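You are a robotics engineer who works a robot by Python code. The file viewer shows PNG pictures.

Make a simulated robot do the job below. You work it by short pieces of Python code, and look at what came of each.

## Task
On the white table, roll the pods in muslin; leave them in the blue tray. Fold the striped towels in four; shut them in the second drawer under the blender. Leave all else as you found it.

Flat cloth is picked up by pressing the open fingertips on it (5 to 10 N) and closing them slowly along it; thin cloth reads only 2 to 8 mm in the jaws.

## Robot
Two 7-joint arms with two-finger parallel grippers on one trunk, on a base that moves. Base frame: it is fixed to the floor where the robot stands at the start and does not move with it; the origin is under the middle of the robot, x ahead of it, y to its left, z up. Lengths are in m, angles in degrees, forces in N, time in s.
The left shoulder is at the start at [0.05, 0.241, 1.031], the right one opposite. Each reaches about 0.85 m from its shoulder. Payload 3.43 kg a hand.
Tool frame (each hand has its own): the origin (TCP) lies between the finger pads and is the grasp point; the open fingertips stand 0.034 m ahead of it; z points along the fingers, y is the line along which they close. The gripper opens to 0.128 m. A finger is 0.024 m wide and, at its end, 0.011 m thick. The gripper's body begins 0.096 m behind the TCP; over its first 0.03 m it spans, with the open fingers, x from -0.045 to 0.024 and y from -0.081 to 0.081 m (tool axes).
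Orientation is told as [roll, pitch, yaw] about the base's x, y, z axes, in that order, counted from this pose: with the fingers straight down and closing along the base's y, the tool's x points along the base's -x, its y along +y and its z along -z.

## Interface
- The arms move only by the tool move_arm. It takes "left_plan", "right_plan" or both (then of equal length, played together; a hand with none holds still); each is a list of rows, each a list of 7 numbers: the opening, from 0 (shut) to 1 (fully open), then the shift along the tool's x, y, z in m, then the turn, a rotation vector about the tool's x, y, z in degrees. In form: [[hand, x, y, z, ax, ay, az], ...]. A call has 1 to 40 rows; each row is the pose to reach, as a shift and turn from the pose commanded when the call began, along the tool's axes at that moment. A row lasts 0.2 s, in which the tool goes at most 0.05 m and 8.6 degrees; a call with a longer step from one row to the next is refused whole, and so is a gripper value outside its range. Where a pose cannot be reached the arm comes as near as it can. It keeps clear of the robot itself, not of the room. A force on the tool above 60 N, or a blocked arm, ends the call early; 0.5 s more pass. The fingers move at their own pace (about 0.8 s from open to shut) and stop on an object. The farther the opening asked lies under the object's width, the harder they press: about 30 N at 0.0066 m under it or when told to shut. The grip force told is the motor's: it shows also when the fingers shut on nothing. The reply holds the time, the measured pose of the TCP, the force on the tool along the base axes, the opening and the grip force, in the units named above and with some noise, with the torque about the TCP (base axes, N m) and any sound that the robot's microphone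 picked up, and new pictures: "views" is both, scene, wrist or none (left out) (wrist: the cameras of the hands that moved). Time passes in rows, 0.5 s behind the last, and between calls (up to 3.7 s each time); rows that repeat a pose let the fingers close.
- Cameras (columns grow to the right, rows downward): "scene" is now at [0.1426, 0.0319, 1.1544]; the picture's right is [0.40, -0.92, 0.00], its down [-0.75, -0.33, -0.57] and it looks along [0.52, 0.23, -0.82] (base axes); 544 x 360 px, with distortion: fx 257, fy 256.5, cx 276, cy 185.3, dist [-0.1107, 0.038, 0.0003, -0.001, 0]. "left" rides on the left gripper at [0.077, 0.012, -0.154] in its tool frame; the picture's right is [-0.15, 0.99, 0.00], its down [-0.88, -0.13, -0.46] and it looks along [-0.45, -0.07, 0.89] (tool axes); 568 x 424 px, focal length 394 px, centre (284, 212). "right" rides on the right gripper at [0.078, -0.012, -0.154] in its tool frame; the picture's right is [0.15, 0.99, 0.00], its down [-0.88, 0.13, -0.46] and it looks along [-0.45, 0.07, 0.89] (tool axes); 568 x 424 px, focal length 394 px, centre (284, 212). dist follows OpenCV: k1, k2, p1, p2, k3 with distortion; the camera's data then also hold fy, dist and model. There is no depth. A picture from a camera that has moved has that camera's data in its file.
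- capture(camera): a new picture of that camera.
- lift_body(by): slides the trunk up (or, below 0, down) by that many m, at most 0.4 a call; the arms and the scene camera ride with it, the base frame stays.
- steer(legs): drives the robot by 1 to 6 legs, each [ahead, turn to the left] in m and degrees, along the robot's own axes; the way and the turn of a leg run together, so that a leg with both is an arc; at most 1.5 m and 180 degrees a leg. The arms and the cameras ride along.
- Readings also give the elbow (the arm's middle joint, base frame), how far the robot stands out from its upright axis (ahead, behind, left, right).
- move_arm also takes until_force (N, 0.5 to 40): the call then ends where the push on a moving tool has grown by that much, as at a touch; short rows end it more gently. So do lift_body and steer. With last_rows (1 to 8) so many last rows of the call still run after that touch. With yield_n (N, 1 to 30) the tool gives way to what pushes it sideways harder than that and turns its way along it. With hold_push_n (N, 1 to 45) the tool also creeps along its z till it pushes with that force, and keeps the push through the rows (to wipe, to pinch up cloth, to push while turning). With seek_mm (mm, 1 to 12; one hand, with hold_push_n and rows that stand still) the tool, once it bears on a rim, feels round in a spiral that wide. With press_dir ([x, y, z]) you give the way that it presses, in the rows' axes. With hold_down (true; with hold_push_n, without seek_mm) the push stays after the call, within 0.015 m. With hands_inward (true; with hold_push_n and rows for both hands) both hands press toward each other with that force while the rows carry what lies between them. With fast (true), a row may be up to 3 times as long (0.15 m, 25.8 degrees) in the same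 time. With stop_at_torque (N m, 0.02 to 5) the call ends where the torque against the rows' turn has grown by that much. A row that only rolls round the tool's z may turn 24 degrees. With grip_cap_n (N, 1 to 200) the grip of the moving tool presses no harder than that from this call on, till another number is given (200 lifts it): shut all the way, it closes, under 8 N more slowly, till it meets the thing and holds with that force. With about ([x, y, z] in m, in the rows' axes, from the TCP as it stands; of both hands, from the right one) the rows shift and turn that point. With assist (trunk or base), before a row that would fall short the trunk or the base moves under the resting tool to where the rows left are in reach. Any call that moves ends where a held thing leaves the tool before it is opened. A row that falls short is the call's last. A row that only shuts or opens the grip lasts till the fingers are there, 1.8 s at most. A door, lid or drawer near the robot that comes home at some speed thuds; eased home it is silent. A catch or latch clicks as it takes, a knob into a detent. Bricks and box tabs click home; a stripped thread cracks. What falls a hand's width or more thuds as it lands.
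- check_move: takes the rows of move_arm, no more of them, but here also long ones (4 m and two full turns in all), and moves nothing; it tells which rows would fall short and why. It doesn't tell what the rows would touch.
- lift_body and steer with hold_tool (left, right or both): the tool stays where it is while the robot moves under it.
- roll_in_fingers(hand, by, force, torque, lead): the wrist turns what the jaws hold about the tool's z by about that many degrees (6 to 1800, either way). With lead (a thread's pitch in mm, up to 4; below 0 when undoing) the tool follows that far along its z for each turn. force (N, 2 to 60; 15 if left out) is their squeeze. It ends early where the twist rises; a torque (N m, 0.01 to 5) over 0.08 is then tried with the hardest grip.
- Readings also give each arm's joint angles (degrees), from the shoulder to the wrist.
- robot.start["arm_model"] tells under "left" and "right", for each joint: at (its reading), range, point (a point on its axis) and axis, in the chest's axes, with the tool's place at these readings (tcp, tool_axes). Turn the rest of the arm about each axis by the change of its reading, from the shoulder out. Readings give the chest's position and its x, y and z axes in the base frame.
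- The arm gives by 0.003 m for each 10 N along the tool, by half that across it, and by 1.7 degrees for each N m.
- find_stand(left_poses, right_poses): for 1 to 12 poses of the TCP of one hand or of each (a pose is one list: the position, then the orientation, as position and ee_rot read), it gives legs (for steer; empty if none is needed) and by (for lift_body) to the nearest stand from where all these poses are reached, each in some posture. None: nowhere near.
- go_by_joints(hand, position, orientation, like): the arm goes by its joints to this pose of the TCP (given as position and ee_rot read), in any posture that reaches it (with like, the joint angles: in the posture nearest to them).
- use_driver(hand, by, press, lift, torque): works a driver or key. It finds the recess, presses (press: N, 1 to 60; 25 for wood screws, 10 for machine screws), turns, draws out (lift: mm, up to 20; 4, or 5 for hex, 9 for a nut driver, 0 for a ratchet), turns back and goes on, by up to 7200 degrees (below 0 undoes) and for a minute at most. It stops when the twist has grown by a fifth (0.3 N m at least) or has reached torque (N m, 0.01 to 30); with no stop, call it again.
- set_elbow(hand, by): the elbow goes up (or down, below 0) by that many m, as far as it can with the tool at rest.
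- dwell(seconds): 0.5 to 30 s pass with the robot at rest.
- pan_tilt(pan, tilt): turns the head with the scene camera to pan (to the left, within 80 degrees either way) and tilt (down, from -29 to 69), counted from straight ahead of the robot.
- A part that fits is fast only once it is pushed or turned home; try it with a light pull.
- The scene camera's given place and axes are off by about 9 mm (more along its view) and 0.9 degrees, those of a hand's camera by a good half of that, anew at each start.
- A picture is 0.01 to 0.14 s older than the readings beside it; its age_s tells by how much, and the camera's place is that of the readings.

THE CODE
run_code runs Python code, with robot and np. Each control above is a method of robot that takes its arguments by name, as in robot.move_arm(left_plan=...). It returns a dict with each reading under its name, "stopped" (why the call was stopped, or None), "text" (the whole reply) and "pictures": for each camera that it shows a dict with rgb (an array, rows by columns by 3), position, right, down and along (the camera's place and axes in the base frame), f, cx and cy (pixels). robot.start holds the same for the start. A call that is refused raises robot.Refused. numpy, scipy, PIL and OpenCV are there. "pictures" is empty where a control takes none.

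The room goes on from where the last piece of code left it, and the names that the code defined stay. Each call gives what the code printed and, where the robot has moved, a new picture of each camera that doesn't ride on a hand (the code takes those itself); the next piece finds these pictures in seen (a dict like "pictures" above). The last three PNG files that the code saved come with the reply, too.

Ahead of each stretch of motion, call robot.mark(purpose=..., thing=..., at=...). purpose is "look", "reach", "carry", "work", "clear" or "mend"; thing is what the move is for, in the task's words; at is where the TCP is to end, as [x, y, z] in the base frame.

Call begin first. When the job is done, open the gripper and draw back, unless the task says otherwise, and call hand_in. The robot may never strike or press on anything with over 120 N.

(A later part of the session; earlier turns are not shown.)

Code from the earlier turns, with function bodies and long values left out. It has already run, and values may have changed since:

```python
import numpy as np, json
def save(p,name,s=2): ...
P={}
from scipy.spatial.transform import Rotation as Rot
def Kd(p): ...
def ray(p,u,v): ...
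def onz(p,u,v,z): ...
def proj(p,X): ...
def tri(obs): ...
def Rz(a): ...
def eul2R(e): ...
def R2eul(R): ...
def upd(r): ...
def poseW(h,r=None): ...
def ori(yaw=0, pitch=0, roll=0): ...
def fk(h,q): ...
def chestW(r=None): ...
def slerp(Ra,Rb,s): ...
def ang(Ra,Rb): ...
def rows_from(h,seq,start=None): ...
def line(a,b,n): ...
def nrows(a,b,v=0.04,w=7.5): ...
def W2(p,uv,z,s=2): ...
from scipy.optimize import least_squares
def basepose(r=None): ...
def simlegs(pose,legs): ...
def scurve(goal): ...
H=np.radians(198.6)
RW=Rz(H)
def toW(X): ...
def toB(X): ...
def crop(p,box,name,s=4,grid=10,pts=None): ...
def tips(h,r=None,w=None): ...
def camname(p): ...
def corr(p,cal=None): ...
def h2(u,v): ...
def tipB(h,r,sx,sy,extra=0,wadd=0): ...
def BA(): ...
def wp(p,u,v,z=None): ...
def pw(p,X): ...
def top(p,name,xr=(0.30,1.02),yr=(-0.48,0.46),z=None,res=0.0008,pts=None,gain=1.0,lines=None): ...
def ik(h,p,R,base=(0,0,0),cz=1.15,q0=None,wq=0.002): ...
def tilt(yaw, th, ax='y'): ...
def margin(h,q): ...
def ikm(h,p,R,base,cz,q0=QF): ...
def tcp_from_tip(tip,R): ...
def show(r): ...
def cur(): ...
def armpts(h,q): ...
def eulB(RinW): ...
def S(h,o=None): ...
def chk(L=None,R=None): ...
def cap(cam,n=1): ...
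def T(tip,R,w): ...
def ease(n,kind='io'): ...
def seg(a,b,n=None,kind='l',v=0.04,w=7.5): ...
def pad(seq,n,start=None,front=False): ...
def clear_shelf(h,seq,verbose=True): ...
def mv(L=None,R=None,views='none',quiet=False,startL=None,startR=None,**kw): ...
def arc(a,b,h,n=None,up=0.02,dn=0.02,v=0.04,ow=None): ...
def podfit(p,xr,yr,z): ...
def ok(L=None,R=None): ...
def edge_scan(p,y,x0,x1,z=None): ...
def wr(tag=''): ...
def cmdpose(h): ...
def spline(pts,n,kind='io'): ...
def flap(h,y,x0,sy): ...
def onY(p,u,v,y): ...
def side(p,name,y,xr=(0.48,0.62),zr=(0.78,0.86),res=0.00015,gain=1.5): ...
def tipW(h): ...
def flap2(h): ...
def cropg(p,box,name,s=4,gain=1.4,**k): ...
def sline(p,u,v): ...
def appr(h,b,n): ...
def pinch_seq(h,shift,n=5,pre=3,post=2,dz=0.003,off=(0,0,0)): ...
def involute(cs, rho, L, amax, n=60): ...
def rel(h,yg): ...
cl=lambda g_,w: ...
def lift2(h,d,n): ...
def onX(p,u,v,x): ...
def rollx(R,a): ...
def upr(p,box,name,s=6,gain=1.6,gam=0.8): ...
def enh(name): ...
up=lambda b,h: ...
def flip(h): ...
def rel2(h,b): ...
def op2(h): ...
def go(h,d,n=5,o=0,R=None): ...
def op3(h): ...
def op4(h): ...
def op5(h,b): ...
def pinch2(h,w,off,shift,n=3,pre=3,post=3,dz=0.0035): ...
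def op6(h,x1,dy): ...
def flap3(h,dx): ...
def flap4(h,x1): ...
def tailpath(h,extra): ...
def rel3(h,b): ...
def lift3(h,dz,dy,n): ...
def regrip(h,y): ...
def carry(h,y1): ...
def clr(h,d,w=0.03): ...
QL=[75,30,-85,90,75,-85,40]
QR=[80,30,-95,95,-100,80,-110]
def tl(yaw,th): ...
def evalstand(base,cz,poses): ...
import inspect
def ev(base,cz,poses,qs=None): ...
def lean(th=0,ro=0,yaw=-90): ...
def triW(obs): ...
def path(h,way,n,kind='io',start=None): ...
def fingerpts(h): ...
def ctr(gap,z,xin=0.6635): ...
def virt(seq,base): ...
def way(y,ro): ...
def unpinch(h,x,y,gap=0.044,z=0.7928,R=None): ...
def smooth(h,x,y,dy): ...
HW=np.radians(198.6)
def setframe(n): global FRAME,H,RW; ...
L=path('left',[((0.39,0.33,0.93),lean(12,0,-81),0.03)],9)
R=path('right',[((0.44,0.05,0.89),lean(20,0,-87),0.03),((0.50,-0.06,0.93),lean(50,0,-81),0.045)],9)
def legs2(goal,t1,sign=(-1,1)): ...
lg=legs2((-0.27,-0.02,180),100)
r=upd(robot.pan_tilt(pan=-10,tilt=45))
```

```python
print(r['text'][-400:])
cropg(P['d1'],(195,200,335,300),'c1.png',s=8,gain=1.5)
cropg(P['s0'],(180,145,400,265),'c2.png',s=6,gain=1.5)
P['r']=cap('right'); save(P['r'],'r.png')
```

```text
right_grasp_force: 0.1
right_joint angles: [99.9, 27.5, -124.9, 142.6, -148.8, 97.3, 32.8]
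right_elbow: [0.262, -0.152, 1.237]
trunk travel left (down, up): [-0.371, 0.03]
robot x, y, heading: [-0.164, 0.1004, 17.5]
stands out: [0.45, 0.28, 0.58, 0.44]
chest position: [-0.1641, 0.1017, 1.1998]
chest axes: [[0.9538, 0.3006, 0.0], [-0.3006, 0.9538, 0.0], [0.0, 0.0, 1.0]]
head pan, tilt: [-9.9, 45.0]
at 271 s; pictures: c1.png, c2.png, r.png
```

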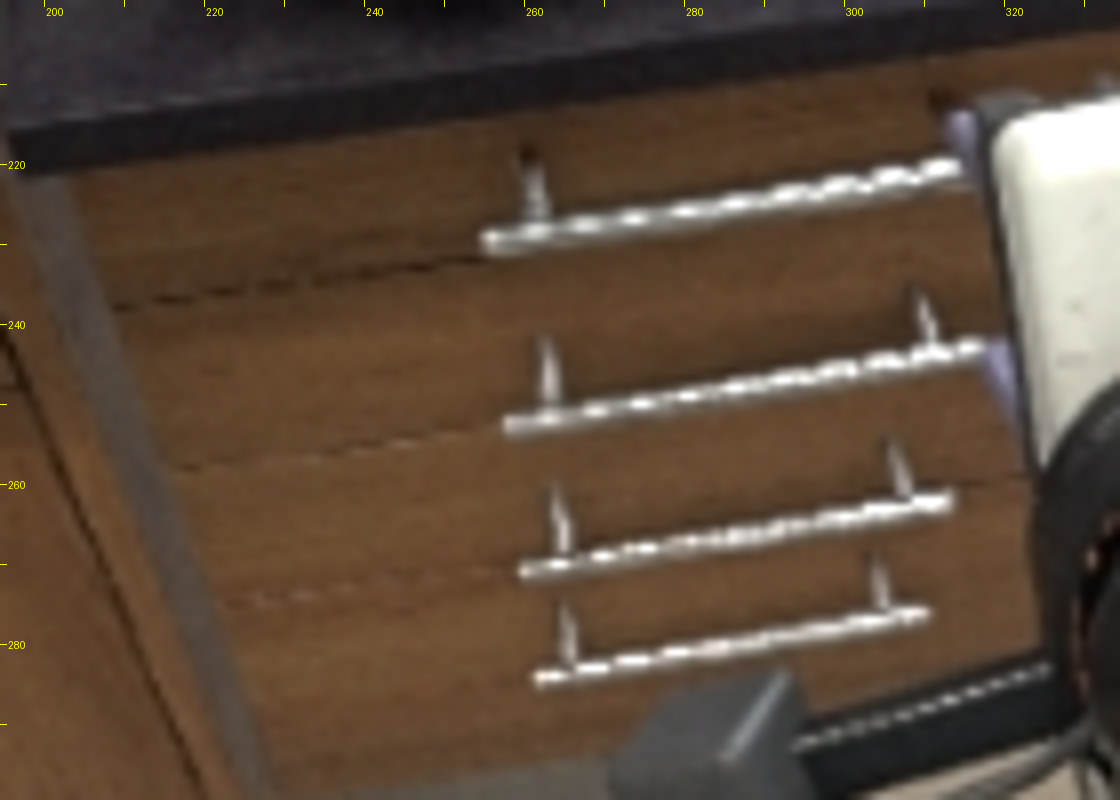

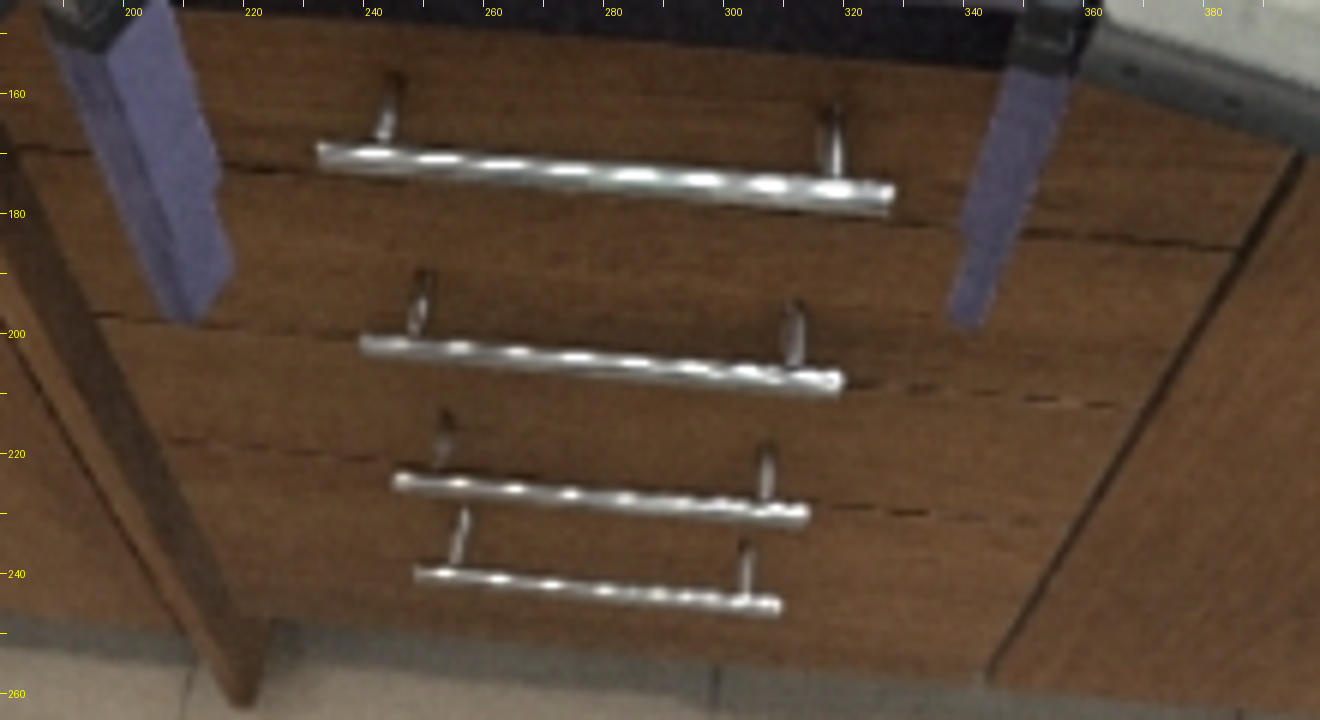

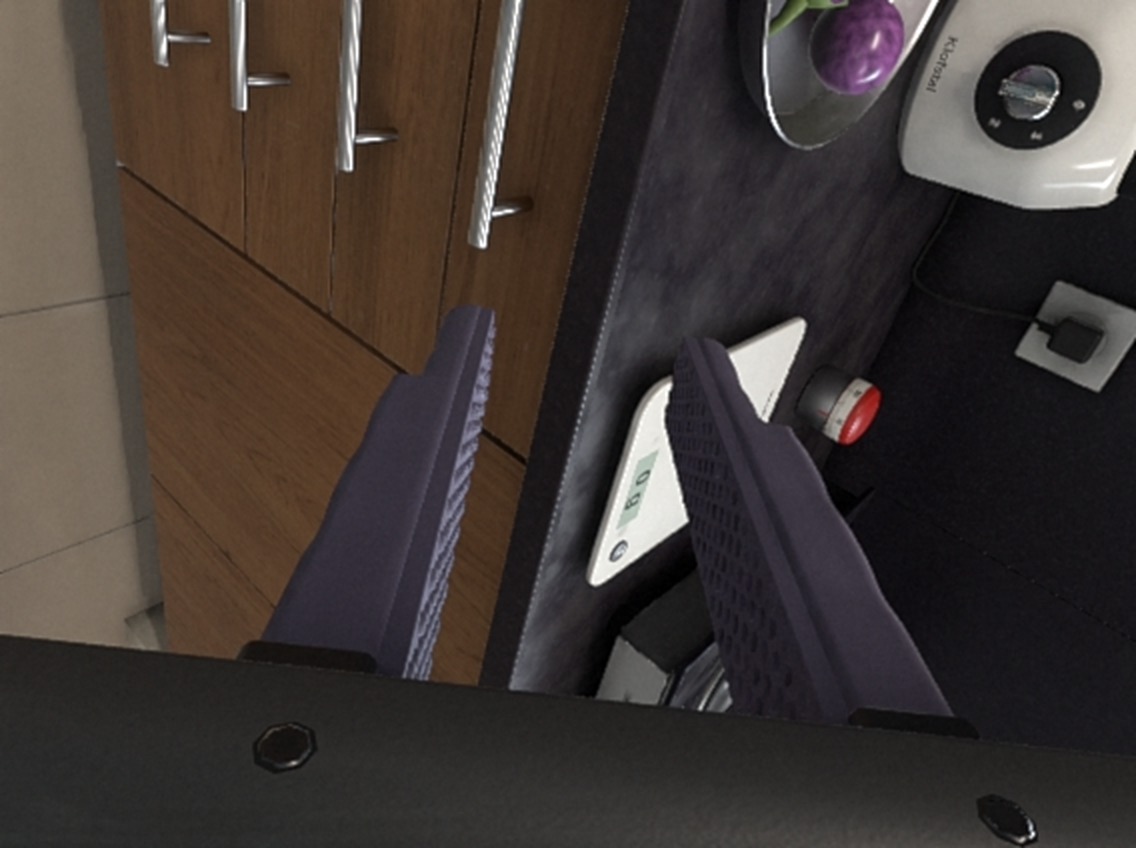

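```python
s0,d1,rr=P['s0'],P['d1'],P['r']
print('1L',triW([(s0,232.5,170),(d1,254.7,229.7)]))
print('2L',triW([(s0,239.7,201.8),(d1,257.5,252.5)]))
print('3L',triW([(s0,245,224.4),(d1,259.4,270.8)]))
print('4L',triW([(s0,248.8,240),(d1,261.3,284.2)]))
print('1R',triW([(s0,328.3,177.3),(rr,239,123)]))
print('2R',triW([(s0,320,208),(rr,172.3,85)]))
print('3R',triW([(s0,314.2,230),(d1,313.4,262),(rr,119.5,54.5)]))
print('4R',triW([(s0,309.5,245.4),(d1,310.5,276.2),(rr,80.5,33)]))
print('2 post R foot',triW([(s0,312.3,195.3),(d1,309.3,235.3),(rr,198,67.5)]))
print('2 post L foot',triW([(s0,250.3,190),(d1,262.6,241.8)]))
print('seam12 R',triW([(s0,386,185.7),(rr,217,198)]),'seam23 R',triW([(s0,369,212.3),(rr,164,157)]))
P['dr']=rr
```

```text
1L (array([ 0.8715, -0.0227,  0.7264]), array([0.7, 0.7]))
2L (array([ 0.8689, -0.0237,  0.6035]), array([1.2, 1.2]))
3L (array([ 0.8696, -0.0235,  0.476 ]), array([0.9, 0.9]))
4L (array([ 0.8668, -0.0251,  0.3685]), array([0.8, 0.8]))
1R (array([ 0.8646, -0.2237,  0.7292]), array([2.1, 2.1]))
2R (array([ 0.8647, -0.2239,  0.6031]), array([2.6, 2.6]))
3R (array([ 0.8684, -0.2252,  0.4712]), array([2.2, 1. , 3.2]))
4R (array([ 0.8604, -0.222 ,  0.3729]), array([2.4, 1. , 3.1]))
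2 post R foot (array([ 0.9008, -0.2042,  0.6055]), array([1. , 0.9, 1. ]))
2 post L foot (array([ 0.9032, -0.0457,  0.608 ]), array([1., 1.]))
seam12 R (array([ 0.8883, -0.3624,  0.6835]), array([1.9, 1.9])) seam23 R (array([ 0.8969, -0.3656,  0.5443]), array([2.9, 2.9]))
at 271 s; pictures: none, as the robot has not moved
```

```python
BAR=np.array([0.867,-0.124,0.604]); Rh=lean(65,0,-90)
robot.mark(purpose='reach',thing='handle of the second drawer',at=list(toB(BAR)))
r=upd(robot.lift_body(by=-0.09)); print(r['stands out'],r['stopped'])
R=path('right',[((0.755,-0.13,0.70),lean(60,0,-91),0.04),(BAR-Rh[:,2]*0.04,Rh,0.04)],9)
print(chk(None,R)); ok(None,R)
r=mv(None,R); P['r']=cap('right'); save(P['r'],'r.png')
```

```text
[0.45, 0.28, 0.58, 0.44] None
right hand would fall short: row 4, 5, 6, 7, 8, 9 (row 4: joint 3, 5 at its end (1 is at the shoulder); short by 0.025 m and 3.0 degrees; another posture of the arm reaches the last pose; with assist the robot looks for a place from which the rows are in reach)
Traceback (most recent call last):
  File "code123", line 5, in <module>
    print(chk(None,R)); ok(None,R)
                        ~~^^^^^^^^
  File "code33", line 6, in ok
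    if 'every row is in reach' not in t: raise RuntimeError(t)
                                         ^^^^^^^^^^^^^^^^^^^^^
RuntimeError: right hand would fall short: row 4, 5, 6, 7, 8, 9 (row 4: joint 3, 5 at its end (1 is at the shoulder); short by 0.025 m and 3.0 degrees; another posture of the arm reaches the last pose; with assist the robot looks for a place from which the rows are in reach)
at 273 s; pictures: scene
```

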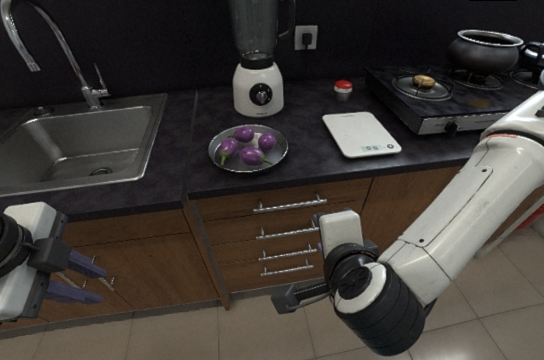

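```python
base,cz=cur(); print(base,cz)
def hR(th,sw): 
    R=lean(th,0,-90); return R@Rot.from_euler('y',sw,degrees=True).as_matrix()
print(hR(60,20)[:,2])
for th,sw in[(65,0),(55,0),(50,0),(60,20),(60,-20),(55,-30),(50,-20)]:
    Rh=hR(th,sw)
    R=path('right',[((0.765,-0.13,0.70),hR(th-8,sw*0.6),0.04),(BAR-Rh[:,2]*0.04,Rh,0.04)],9)
    R2=R+[T(BAR+Rh[:,2]*0.014,Rh,0.04),T(BAR+Rh[:,2]*0.014-[0.16,0,0],Rh,0.04)]
    print(th,sw,chk(None,R2)[:220])
for q0 in([30,70,-90,70,-120,50,0],[50,30,-60,70,-150,40,30],[20,20,0,70,0,-30,90]):
    print(ik('right',tcp_from_tip(BAR,hR(60,0)),hR(60,0),base,cz,q0)[:3])
```

```text
(np.float64(0.26770617705092264), np.float64(0.01731712357119492), np.float64(-1.0999999999999943)) 1.1122
[ 0.8138  0.342  -0.4698]
65 0 right hand would fall short: row 4, 5, 6, 7, 8, 9, 10, 11 (row 4: joint 3, 5 at its end (1 is at the shoulder); short by 0.019 m and 2.0 degrees; another posture of the arm reaches the last pose; with assist the robot lo
55 0 right hand would fall short: row 6, 7, 8, 9, 10, 11 (row 6: joint 3, 5 at its end (1 is at the shoulder); short by 0.032 m and 2.0 degrees; another posture of the arm reaches the last pose; with assist the robot looks fo
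50 0 right hand would fall short: row 8, 9, 10, 11 (row 8: joint 3, 5 at its end (1 is at the shoulder); short by 0.026 m and 3.0 degrees; another posture of the arm reaches the last pose; with assist the robot looks for a pl
60 20 right hand would fall short: row 3, 4, 5, 6, 7, 8, 9, 10, 11 (row 3: joint 3, 5 at its end (1 is at the shoulder); short by 0.009 m and 1.0 degrees; another posture of the arm reaches the last pose; with assist the robot
60 -20 every row is in reach
55 -30 every row is in reach
50 -20 every row is in reach
(array([  75.5613,    3.4585, -146.    ,   75.6217, -163.    ,   60.3424,
         47.3548]), np.float64(0.010409953564153796), np.float64(9.71336311315081))
(array([  75.5613,    3.4583, -146.    ,   75.6215, -163.    ,   60.3424,
         47.3559]), np.float64(0.010411659202527696), np.float64(9.713212930144437))
(array([  1.542 , -16.8876,   1.6075,  77.1489, -20.3038, -18.8242,
        93.4539]), np.float64(4.7562734832981126e-06), np.float64(0.003979656826985282))
at 273 s; pictures: scene
```

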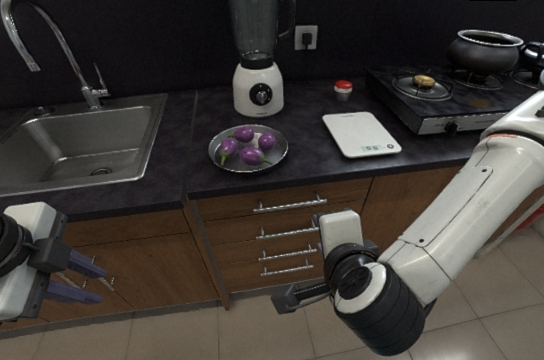

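```python
Rh=hR(62,-22)
R=path('right',[((0.765,-0.125,0.70),hR(54,-13),0.036),(BAR-Rh[:,2]*0.035,Rh,0.032)],9)
print(chk(None,R+[T(BAR+Rh[:,2]*0.014,Rh,0.04),T(BAR+Rh[:,2]*0.014-[0.16,0,0],Rh,0.04)])); ok(None,R)
r=mv(None,R); P['r']=cap('right')
crop(P['r'],(140,20,460,330),'c1.png',s=3,pts=pw(P['r'],np.array([BAR+[0,dy,0] for dy in(-0.1,-0.05,0,0.05,0.1)])))
```

```text
every row is in reach
left tcp [0.646  0.2623 0.8733] tip [0.653 0.261 0.84 ] eul [ 11.9  -1.9 -91.4] w 0.0307 g 0.1 F [ 1.2 -0.1 -1.7] q [83, 69, -84, 134, 78, -85, -25]
right tcp [ 0.8096 -0.0981  0.6337] tip [ 0.8375 -0.1109  0.619 ] eul [  64.   -10.3 -109.7] w 0.0317 g 0.0 F [ 0.2 -0.7  0.3] q [63, -2, -134, 68, -164, 84, 39]
t 275.0 base [ 0.267  0.016 -1.1  ] cz 1.1107 stopped None
["right joints allow a turn about the tool's z of: [130.0, -220.0]"]
at 275 s; pictures: scene, c1.png
```

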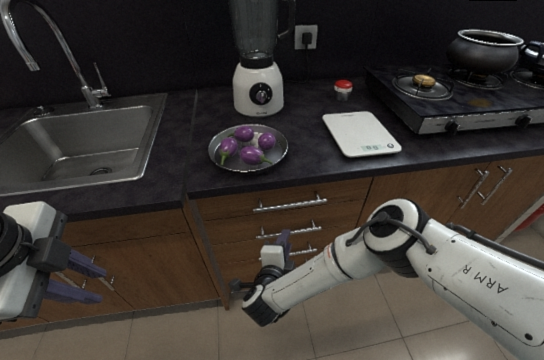

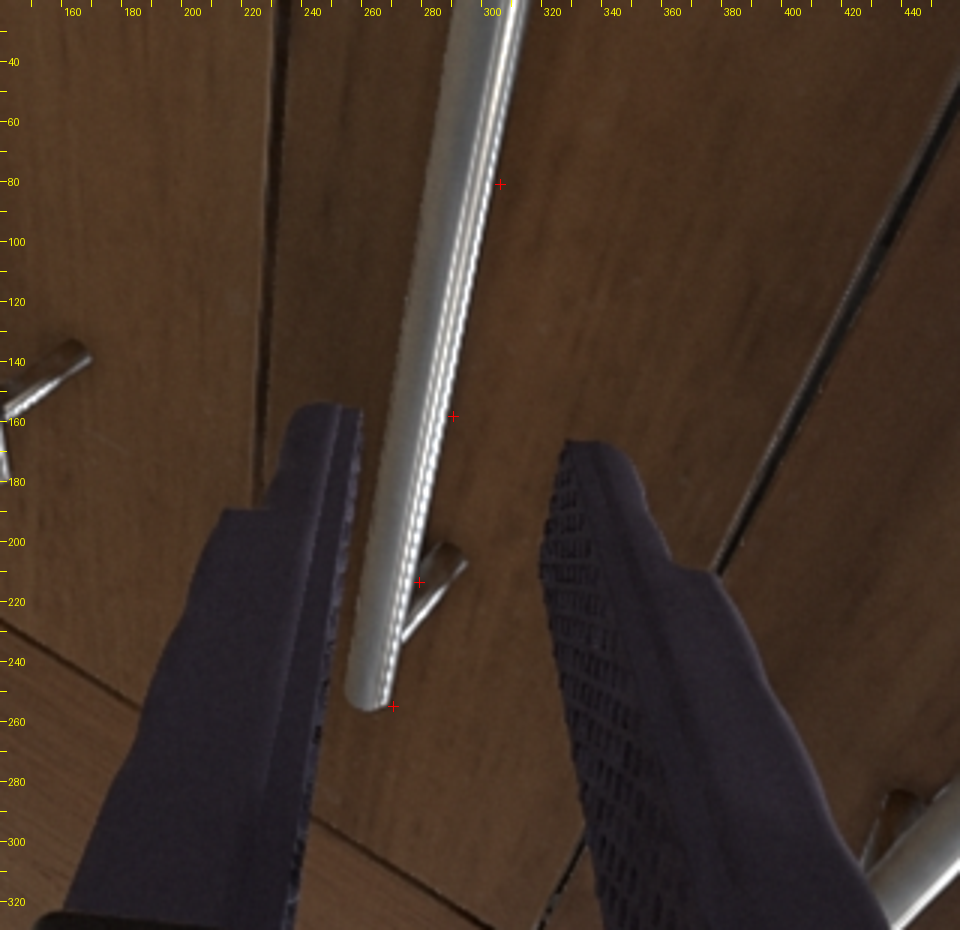

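```python
print(triW([(P['r'],262,253),(P['dr'],172.3,84.5)]), triW([(P['r'],262,253),(P['dr'],172.3,84.5),(s0,320,208)]))
print('foot',triW([(P['r'],289.5,204),(P['dr'],198,67.5),(s0,312.3,195.3)]))
for u,v in[(301,25),(284,120),(272,200)]:
    print(onX(P['r'],u,v,0.867).round(4),onX(P['r'],u,v,0.87).round(4))
# width of the bar
print(np.linalg.norm(onX(P['r'],274,120,0.867)-onX(P['r'],295,123,0.867)))
```

```text
(array([ 0.8662, -0.2264,  0.5969]), array([0.1, 0.1])) (array([ 0.8672, -0.2252,  0.5979]), array([1.8, 1.6, 3.4]))
foot (array([ 0.9072, -0.2061,  0.5955]), array([1.2, 1.4, 1.9]))
[ 0.867  -0.0499  0.5961] [ 0.87   -0.0513  0.5947]
[ 0.867  -0.1012  0.5958] [ 0.87   -0.1036  0.5944]
[ 0.867  -0.1652  0.597 ] [ 0.87   -0.1688  0.5956]
0.013347330579490854
at 275 s; pictures: none, as the robot has not moved
```

```python
BAR=np.array([0.867,-0.125,0.5965])
g=T(BAR+Rh[:,2]*0.017,Rh,0.03)
R=path('right',[(BAR-Rh[:,2]*0.012,Rh,0.03),(BAR+Rh[:,2]*0.017,Rh,0.03)],4)+[(g[0],g[1],0.0)]
ok(None,R); r=mv(None,R)
if r['right_width']>0.006:
    robot.mark(purpose='work',thing='second drawer: pull open',at=list(toB(BAR-[0.16,0,0])))
    R=go('right',(-0.16,0,0),n=10,o=0); ok(None,R)
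    r=mv(None,R,yield_n=12)
P['s']=cap('scene'); save(P['s'],'s.png')
```

```text
left tcp [0.6459 0.2624 0.8732] tip [0.6529 0.2611 0.8399] eul [ 11.9  -1.9 -91.4] w 0.0307 g 0.1 F [ 1.2 -0.2 -1.7] q [83, 69, -84, 134, 78, -85, -25]
right tcp [ 0.8539 -0.1188  0.6041] tip [ 0.8817 -0.1315  0.5892] eul [  63.5   -9.9 -109.7] w 0.0116 g 30.1 F [ 2.5 -1.   1.9] q [59, -3, -134, 52, -165, 72, 37]
t 277.2 base [ 0.267  0.016 -1.1  ] cz 1.1107 stopped None
["right joints allow a turn about the tool's z of: [130.0, -210.0]"]
left tcp [0.646  0.2626 0.8732] tip [0.653  0.2613 0.8399] eul [ 11.9  -1.9 -91.4] w 0.0307 g 0.1 F [ 0.9  0.5 -1.2] q [83, 69, -84, 134, 78, -85, -25]
right tcp [ 0.6936 -0.1165  0.6042] tip [ 0.7215 -0.1289  0.5893] eul [  63.6   -9.5 -109.2] w 0.0116 g 30.2 F [5.4 2.9 2.3] q [59, -1, -142, 83, -166, 98, 53]
t 279.7 base [ 0.267  0.016 -1.1  ] cz 1.1107 stopped None
["right joints allow a turn about the tool's z of: [120.0, -220.0]"]
at 280 s; pictures: scene, s.png
```

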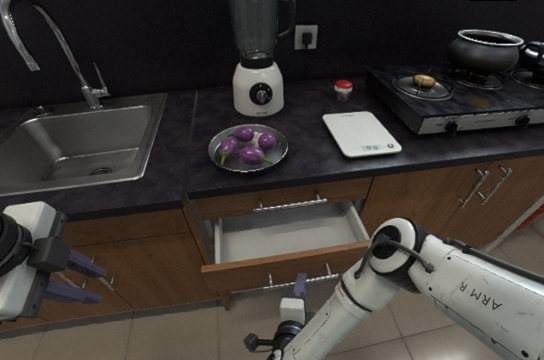

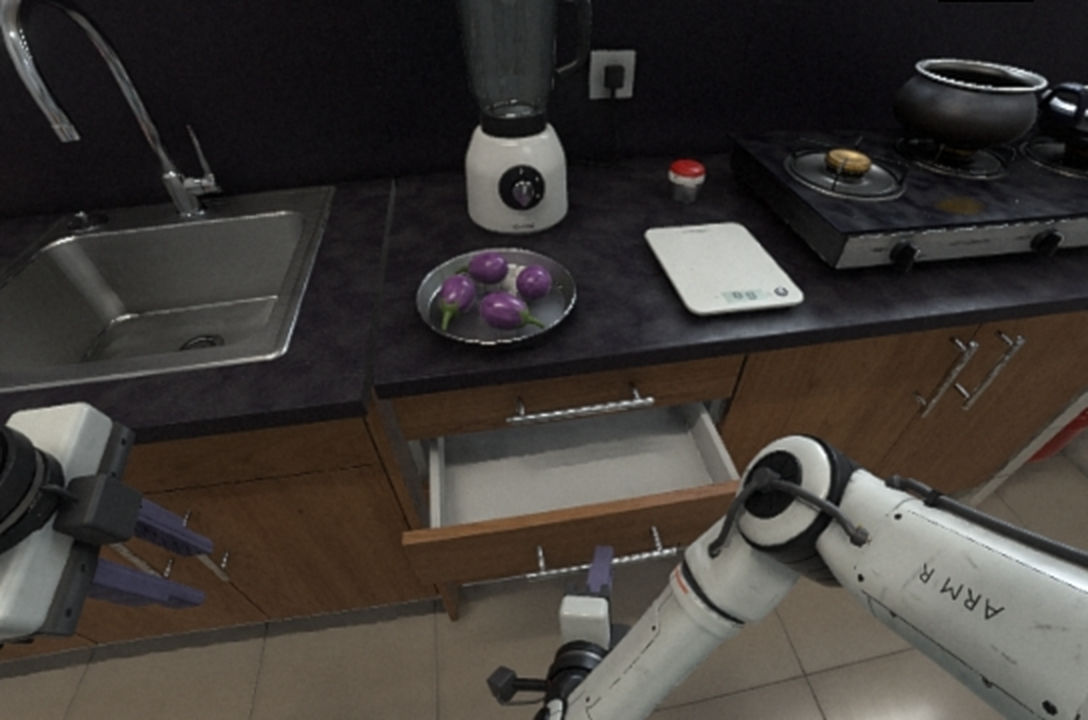

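```python
robot.mark(purpose='work',thing='second drawer: pull open',at=list(toB(BAR-[0.38,0,0])))
r=upd(robot.steer(legs=[[-0.21,0]],until_force=15)); show(r)
P['d2']=cap('scene'); save(P['d2'],'s.png')
```

```text
left tcp [0.4397 0.267  0.8733] tip [0.4467 0.2657 0.84  ] eul [ 11.9  -1.9 -91.3] w 0.0307 g 0.1 F [ 0.8 -0.9 -0.6] q [83, 69, -83, 134, 78, -85, -25]
right tcp [ 0.4886 -0.1132  0.6042] tip [ 0.5166 -0.1255  0.5893] eul [  63.6   -9.5 -109.2] w 0.0116 g 29.7 F [4.6 1.8 1.3] q [60, -1, -143, 83, -164, 98, 54]
t 284.2 base [ 0.064  0.021 -1.2  ] cz 1.1091 stopped None
at 284 s; pictures: scene, s.png
```

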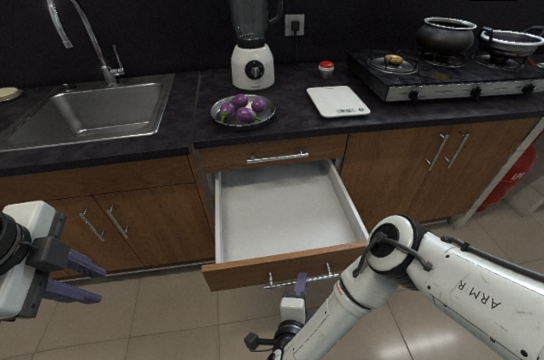

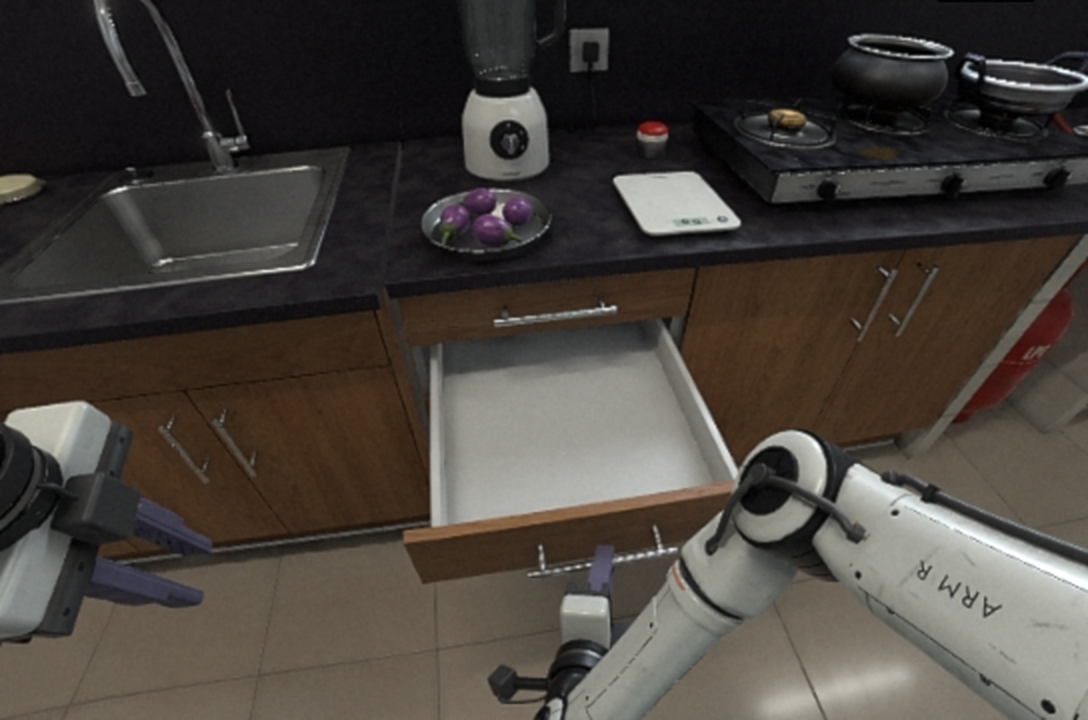

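```python
P['d2']=cap('scene',3); cropg(P['d2'],(190,140,390,300),'c1.png',s=6,gain=1.3)
setframe('W'); top(P['g1'],'top.png',xr=(0.33,0.75),yr=(0.0,0.46),gain=1.2,res=0.0005,z=0.795); setframe('D')
```

```text
at 284 s; pictures: c1.png, top.png
```

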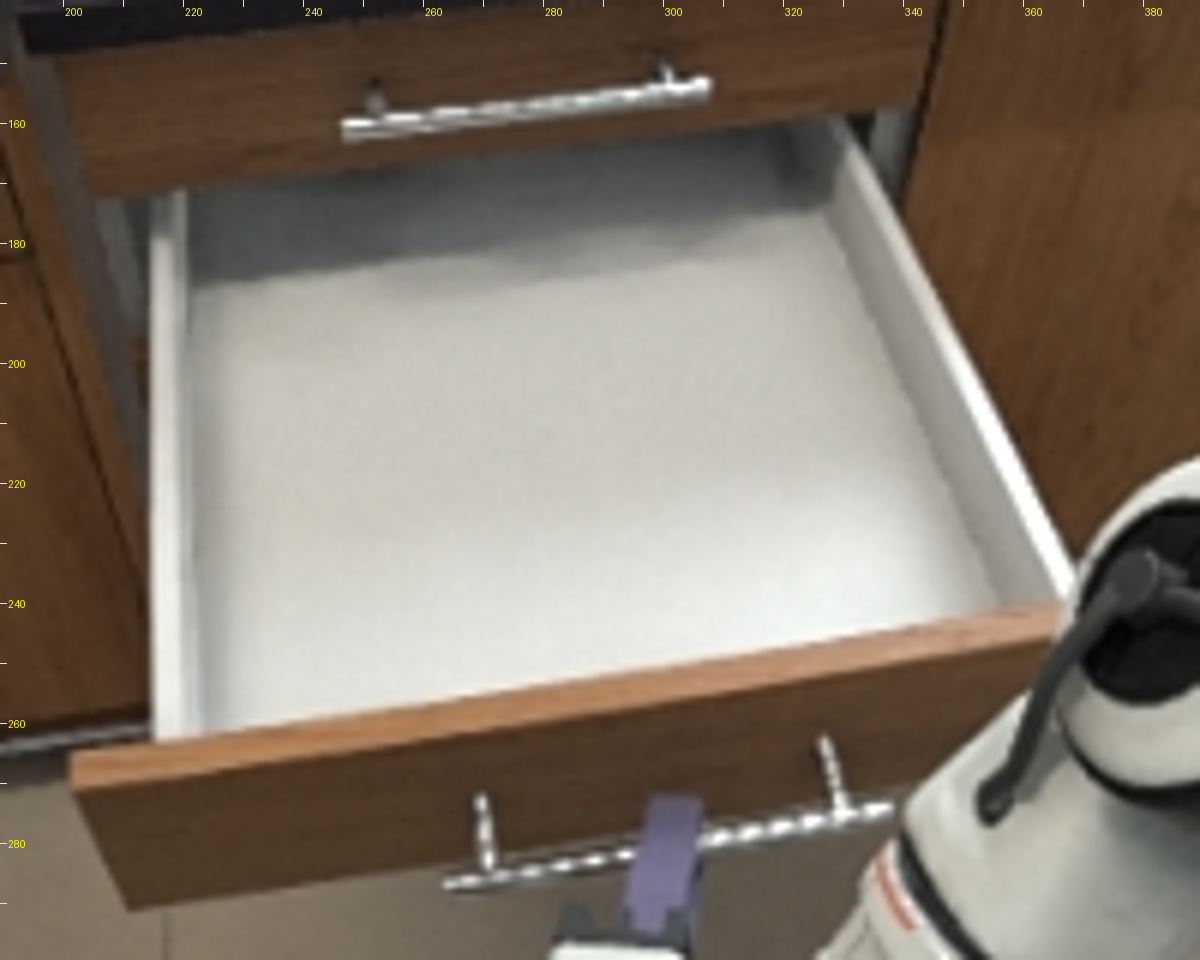

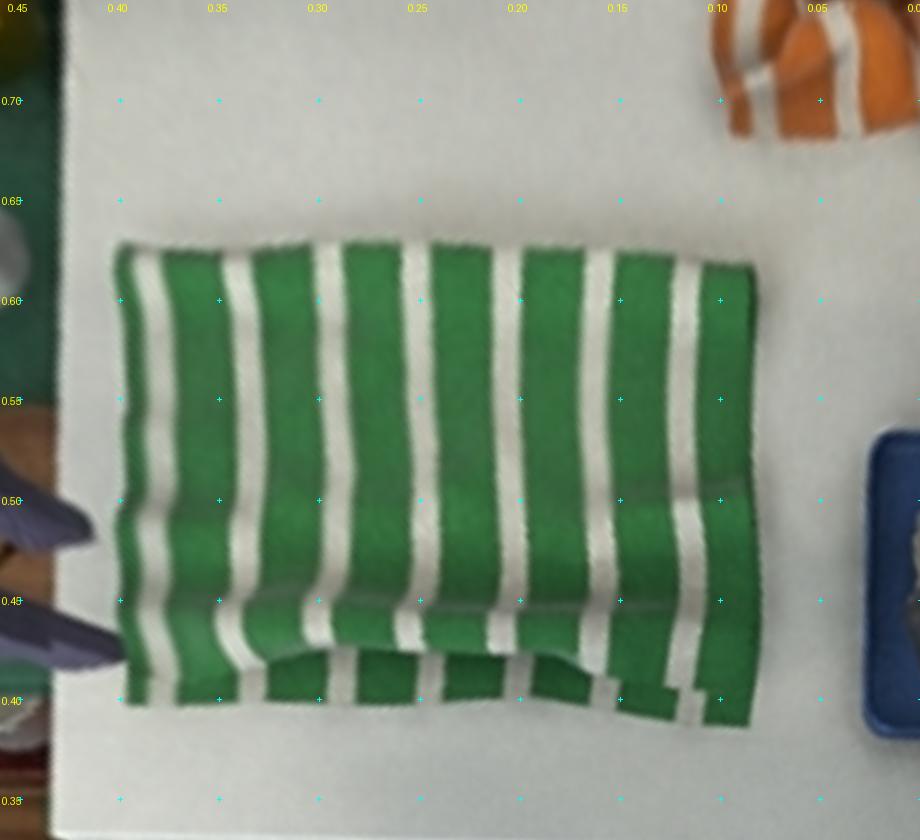

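```python
d2=P['d2']
print('panel top L',onX(d2,201.5,270.3,0.54).round(3),'bottom L',onX(d2,211,291,0.54).round(3))
for z in(0.64,0.65): print(z,'wall tops inner L',wp(d2,220.5,176,z).round(3),wp(d2,220.5,260,z).round(3),'R',wp(d2,328,161,z).round(3),wp(d2,365,238,z).round(3))
for z in(0.55,0.56,0.57): print(z,'floor R',wp(d2,327,175,z).round(3),wp(d2,355,240,z).round(3),'L',wp(d2,224,258,z).round(3))
setframe('W')
ST2=(0.05,0.10,25)
ev(ST2,1.11,[('left',(0.44,0.241,0.875),tilt(0,12)),('right',(0.585,0.243,0.875),tilt(0,12)),('left',(0.465,0.241,0.795),tilt(0,8)),('right',(0.60,0.243,0.795),tilt(0,0)),('left',(0.43,0.241,0.94),tilt(0,10)),('right',(0.565,0.243,0.94),tilt(0,2))],qs={'left':np.array(QL,float),'right':np.array(QR,float)})
hl=virt([T((0.44,0.241,0.875),tilt(0,12),0.07)],ST2)[0]; hr=virt([T((0.585,0.243,0.875),tilt(0,12),0.07)],ST2)[0]
tipof=lambda a:a[0]+a[1][:,2]*0.034
a=S('right'); t0=tipof(a)
R=[(a[0],a[1],0.034/0.128)]
R+=path('right',[(t0-a[1][:,2]*0.04,a[1],0.034),(t0+[0.045,0,0.13],slerp(a[1],hr[1],0.35),0.05),(tipof(hr),hr[1],0.07)],16,start=R[0])
L=[S('left')]*4+path('left',[(tipof(hl),hl[1],0.07)],13)
print(np.round([tipof(x) for x in R],3)); print(chk(L,R))
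```

```text
panel top L [0.54  0.123 0.681] bottom L [0.54  0.124 0.561]
0.64 wall tops inner L [0.913 0.07  0.64 ] [0.584 0.083 0.64 ] R [ 0.92  -0.326  0.64 ] [ 0.575 -0.317  0.64 ]
0.65 wall tops inner L [0.901 0.069 0.65 ] [0.578 0.082 0.65 ] R [ 0.909 -0.32   0.65 ] [ 0.57  -0.312  0.65 ]
0.55 floor R [ 0.939 -0.341  0.55 ] [ 0.627 -0.33   0.55 ] L [0.642 0.084 0.55 ]
0.56 floor R [ 0.929 -0.336  0.56 ] [ 0.621 -0.325  0.56 ] L [0.636 0.083 0.56 ]
0.57 floor R [ 0.919 -0.331  0.57 ] [ 0.615 -0.32   0.57 ] L [0.63  0.082 0.57 ]
   l [0.44  0.241 0.875] q [85, 11, -80, 105, 77, -95, 66] m19 err 0 0.0 shelf 0.226 wrist [0.38 0.24 1.14] elb [0.25 0.51 1.09]
   r [0.585 0.243 0.875] q [94, 21, -90, 85, -99, 91, -91] m23 err 0 0.0 shelf 0.081 wrist [0.53 0.24 1.14] elb [ 0.5  -0.06  1.13]
   l [0.465 0.241 0.795] q [79, 8, -86, 93, 72, -89, 60] m26 err 0 0.0 shelf 0.197 wrist [0.43 0.24 1.06] elb [0.26 0.49 1.05]
   r [0.6   0.243 0.795] q [85, 18, -90, 68, -94, 87, -105] m28 err 0 0.0 shelf 0.046 wrist [0.6  0.24 1.07] elb [ 0.5  -0.04  1.08]
   l [0.43  0.241 0.94 ] q [92, 10, -74, 102, 86, -101, 66] m13 err 0 0.0 shelf 0.229 wrist [0.38 0.24 1.21] elb [0.26 0.5  1.13]
   r [0.565 0.243 0.94 ] q [98, 19, -84, 76, -87, 100, -97] m14 err 0 0.0 shelf 0.061 wrist [0.56 0.24 1.21] elb [ 0.5  -0.05  1.15]
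[[-0.517  0.126  0.589]
 [-0.496  0.116  0.597]
 [-0.483  0.111  0.609]
 [-0.479  0.112  0.626]
 [-0.476  0.116  0.648]
 [-0.473  0.12   0.674]
 [-0.472  0.124  0.701]
 [-0.472  0.125  0.726]
 [-0.476  0.125  0.749]
 [-0.486  0.122  0.772]
 [-0.5    0.119  0.794]
 [-0.518  0.114  0.813]
 [-0.538  0.109  0.83 ]
 [-0.557  0.103  0.845]
 [-0.576  0.097  0.858]
 [-0.593  0.092  0.868]
 [-0.607  0.087  0.875]]
every row is in reach
at 284 s; pictures: scene
```

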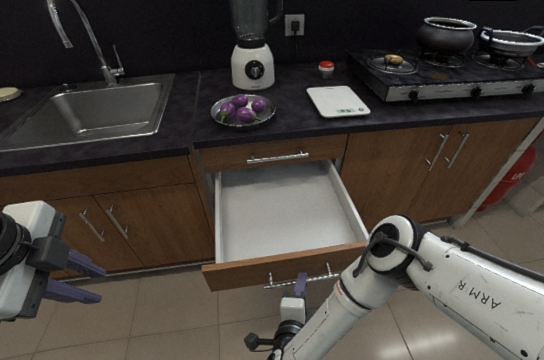

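```python
robot.mark(purpose='clear',thing='handle of the second drawer',at=list(toB(tipof(hr))))
ok(L,R); r=mv(L,R)
b=basepose(); print(b)
def legs_turn_arc(goal):
    p=basepose(); tot=goal[2]-p[2]
    def res(v): return (simlegs(p,[[0,v[1]],[v[0],tot-v[1]]])-np.array(goal))[:2]
    v=least_squares(res,[0.2,tot*0.7]).x
    return [[0.0,round(float(v[1]),2)],[round(float(v[0]),4),round(float(tot-v[1]),2)]]
lg=legs_turn_arc((0.05,0.10,25)); print(lg,r['stands out'])
```

```text
left tcp [-0.4728  0.0216  0.9092] tip [-0.4787  0.0256  0.8759] eul [ -1.8 -11.9 154.9] w 0.0686 g 0.1 F [-5.  -7.5  1.2] q [84, 12, -79, 104, 77, -94, 66]
right tcp [-0.6003  0.0842  0.9075] tip [-0.6072  0.0862  0.8743] eul [  1.7 -12.1 155.2] w 0.0706 g 0.1 F [ 4.3  6.6 -2.6] q [113, 18, -117, 87, -79, 70, -93]
t 288.9 base [ -0.065  -0.021 178.8  ] cz 1.1101 stopped None
["left joints allow a turn about the tool's z of: [240.0, -110.0]", "right joints allow a turn about the tool's z of: [270.0, -80.0]"]
(np.float64(-0.06453842348937595), np.float64(-0.020590334953709797), np.float64(178.8))
[[0.0, -110.85], [0.1703, -42.95]] [0.58, 0.28, 0.34, 0.39]
at 289 s; pictures: scene
```

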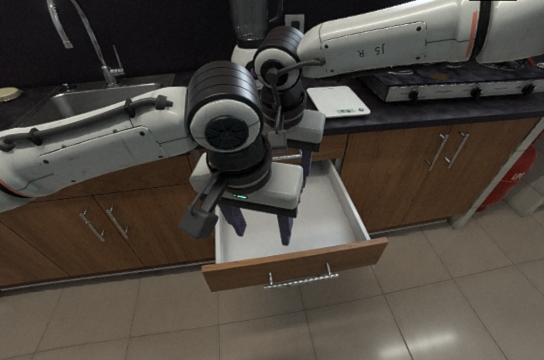

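```python
robot.mark(purpose='mend',thing='hands touching each other',at=list(toB(tipW('left'))))
hl=virt([T((0.44,0.241,0.875),tilt(0,24),0.07)],ST2)[0]
L=seg(S('left'),hl,n=3,kind='io'); ok(L); r=mv(L)
if np.linalg.norm(r['left_contact_force'])<4:
    robot.mark(purpose='reach',thing='green striped towel, mid-line',at=list(toB((0.52,0.242,0.875))))
    r=upd(robot.steer(legs=lg)); show(r); wr(); P['s']=cap('scene'); save(P['s'],'s.png')
```

```text
left tcp [-0.4612  0.0189  0.9051] tip [-0.4739  0.0241  0.874 ] eul [  2.1 -23.8 152.5] w 0.0686 g 0.0 F [-1.5  0.7 -1.3] q [85, 14, -84, 117, 65, -92, 74]
right tcp [-0.6014  0.0842  0.9083] tip [-0.6077  0.0873  0.875 ] eul [  0.1 -11.9 153.6] w 0.0706 g 0.1 F [-0.1 -0.5 -0.8] q [113, 17, -118, 85, -78, 72, -92]
t 290.5 base [ -0.065  -0.021 178.8  ] cz 1.1088 stopped None
["left joints allow a turn about the tool's z of: [250.0, -110.0]"]
left tcp [0.4373 0.2301 0.9051] tip [0.4511 0.2305 0.874 ] eul [  2.1 -23.8  -3.5] w 0.0686 g 0.0 F [ 0.7 -0.4 -1.6] q [85, 14, -84, 117, 65, -92, 74]
right tcp [0.5919 0.2281 0.9079] tip [0.5989 0.228  0.8746] eul [  0.1 -11.9  -1.9] w 0.0706 g 0.1 F [ 1.  -0.5  0.5] q [113, 17, -118, 85, -78, 72, -92]
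t 297.7 base [ 0.057  0.095 23.4  ] cz 1.1088 stopped None
at 298 s; pictures: scene, wr.png, s.png
```

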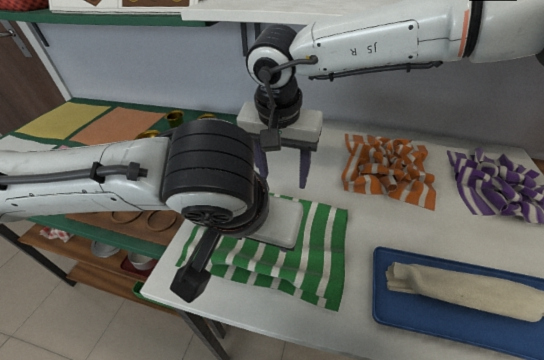

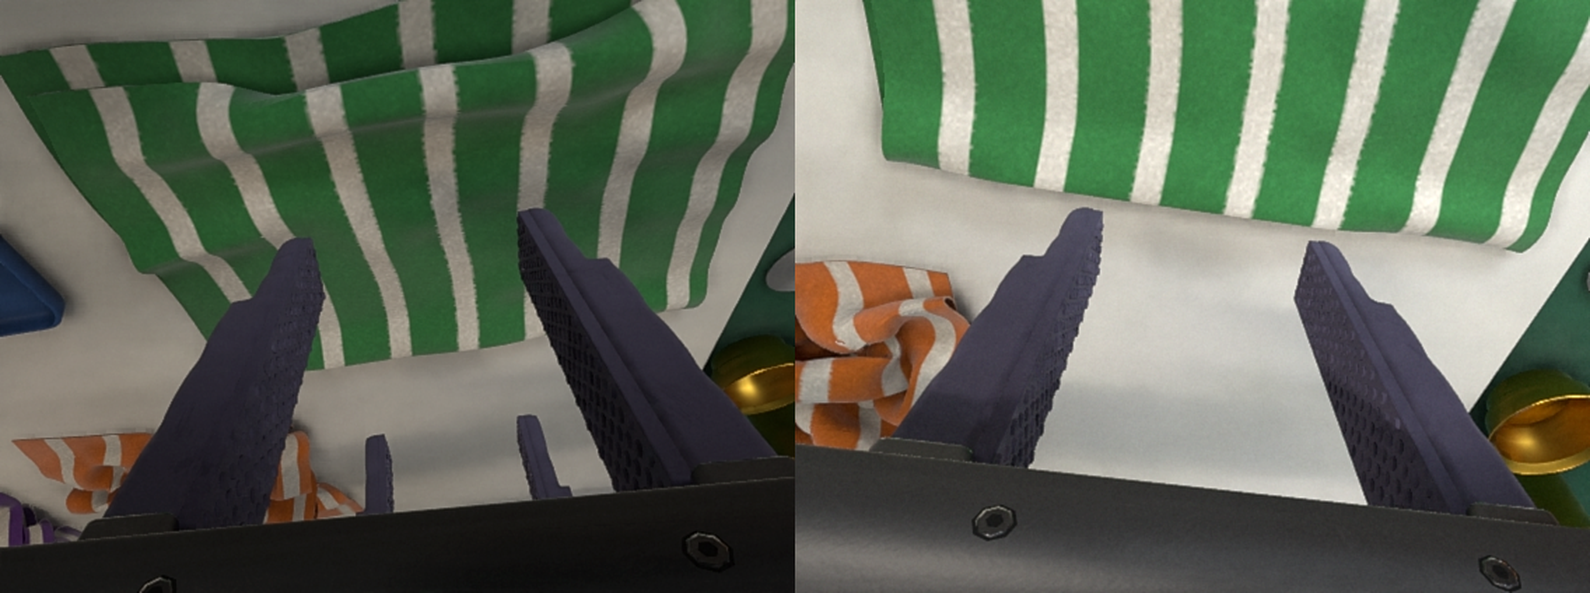

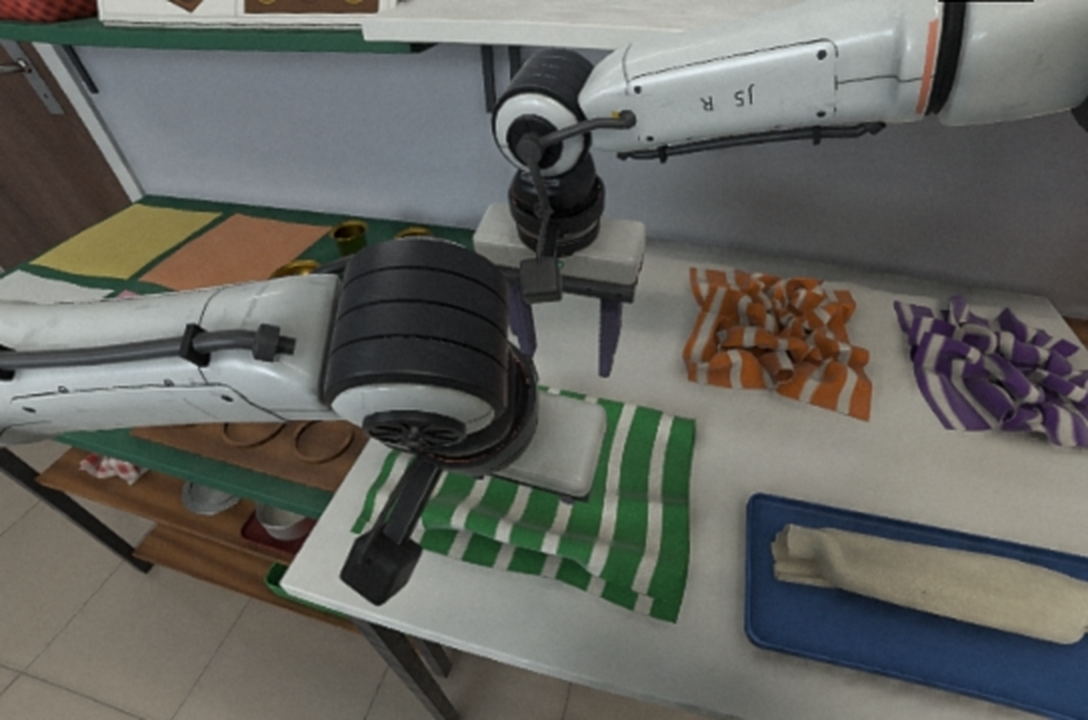

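```python
print(toW(r['right_elbow']).round(3),toW(r['left_elbow']).round(3))
top(P['l'],'c1.png',xr=(0.37,0.66),yr=(0.05,0.43),z=0.795,res=0.0004,gain=1.4)
top(P['r'],'c2.png',xr=(0.37,0.66),yr=(0.05,0.43),z=0.800,res=0.0004,gain=1.1)
```

```text
[ 0.487 -0.055  1.218] [0.263 0.516 1.086]
at 298 s; pictures: c1.png, c2.png
```

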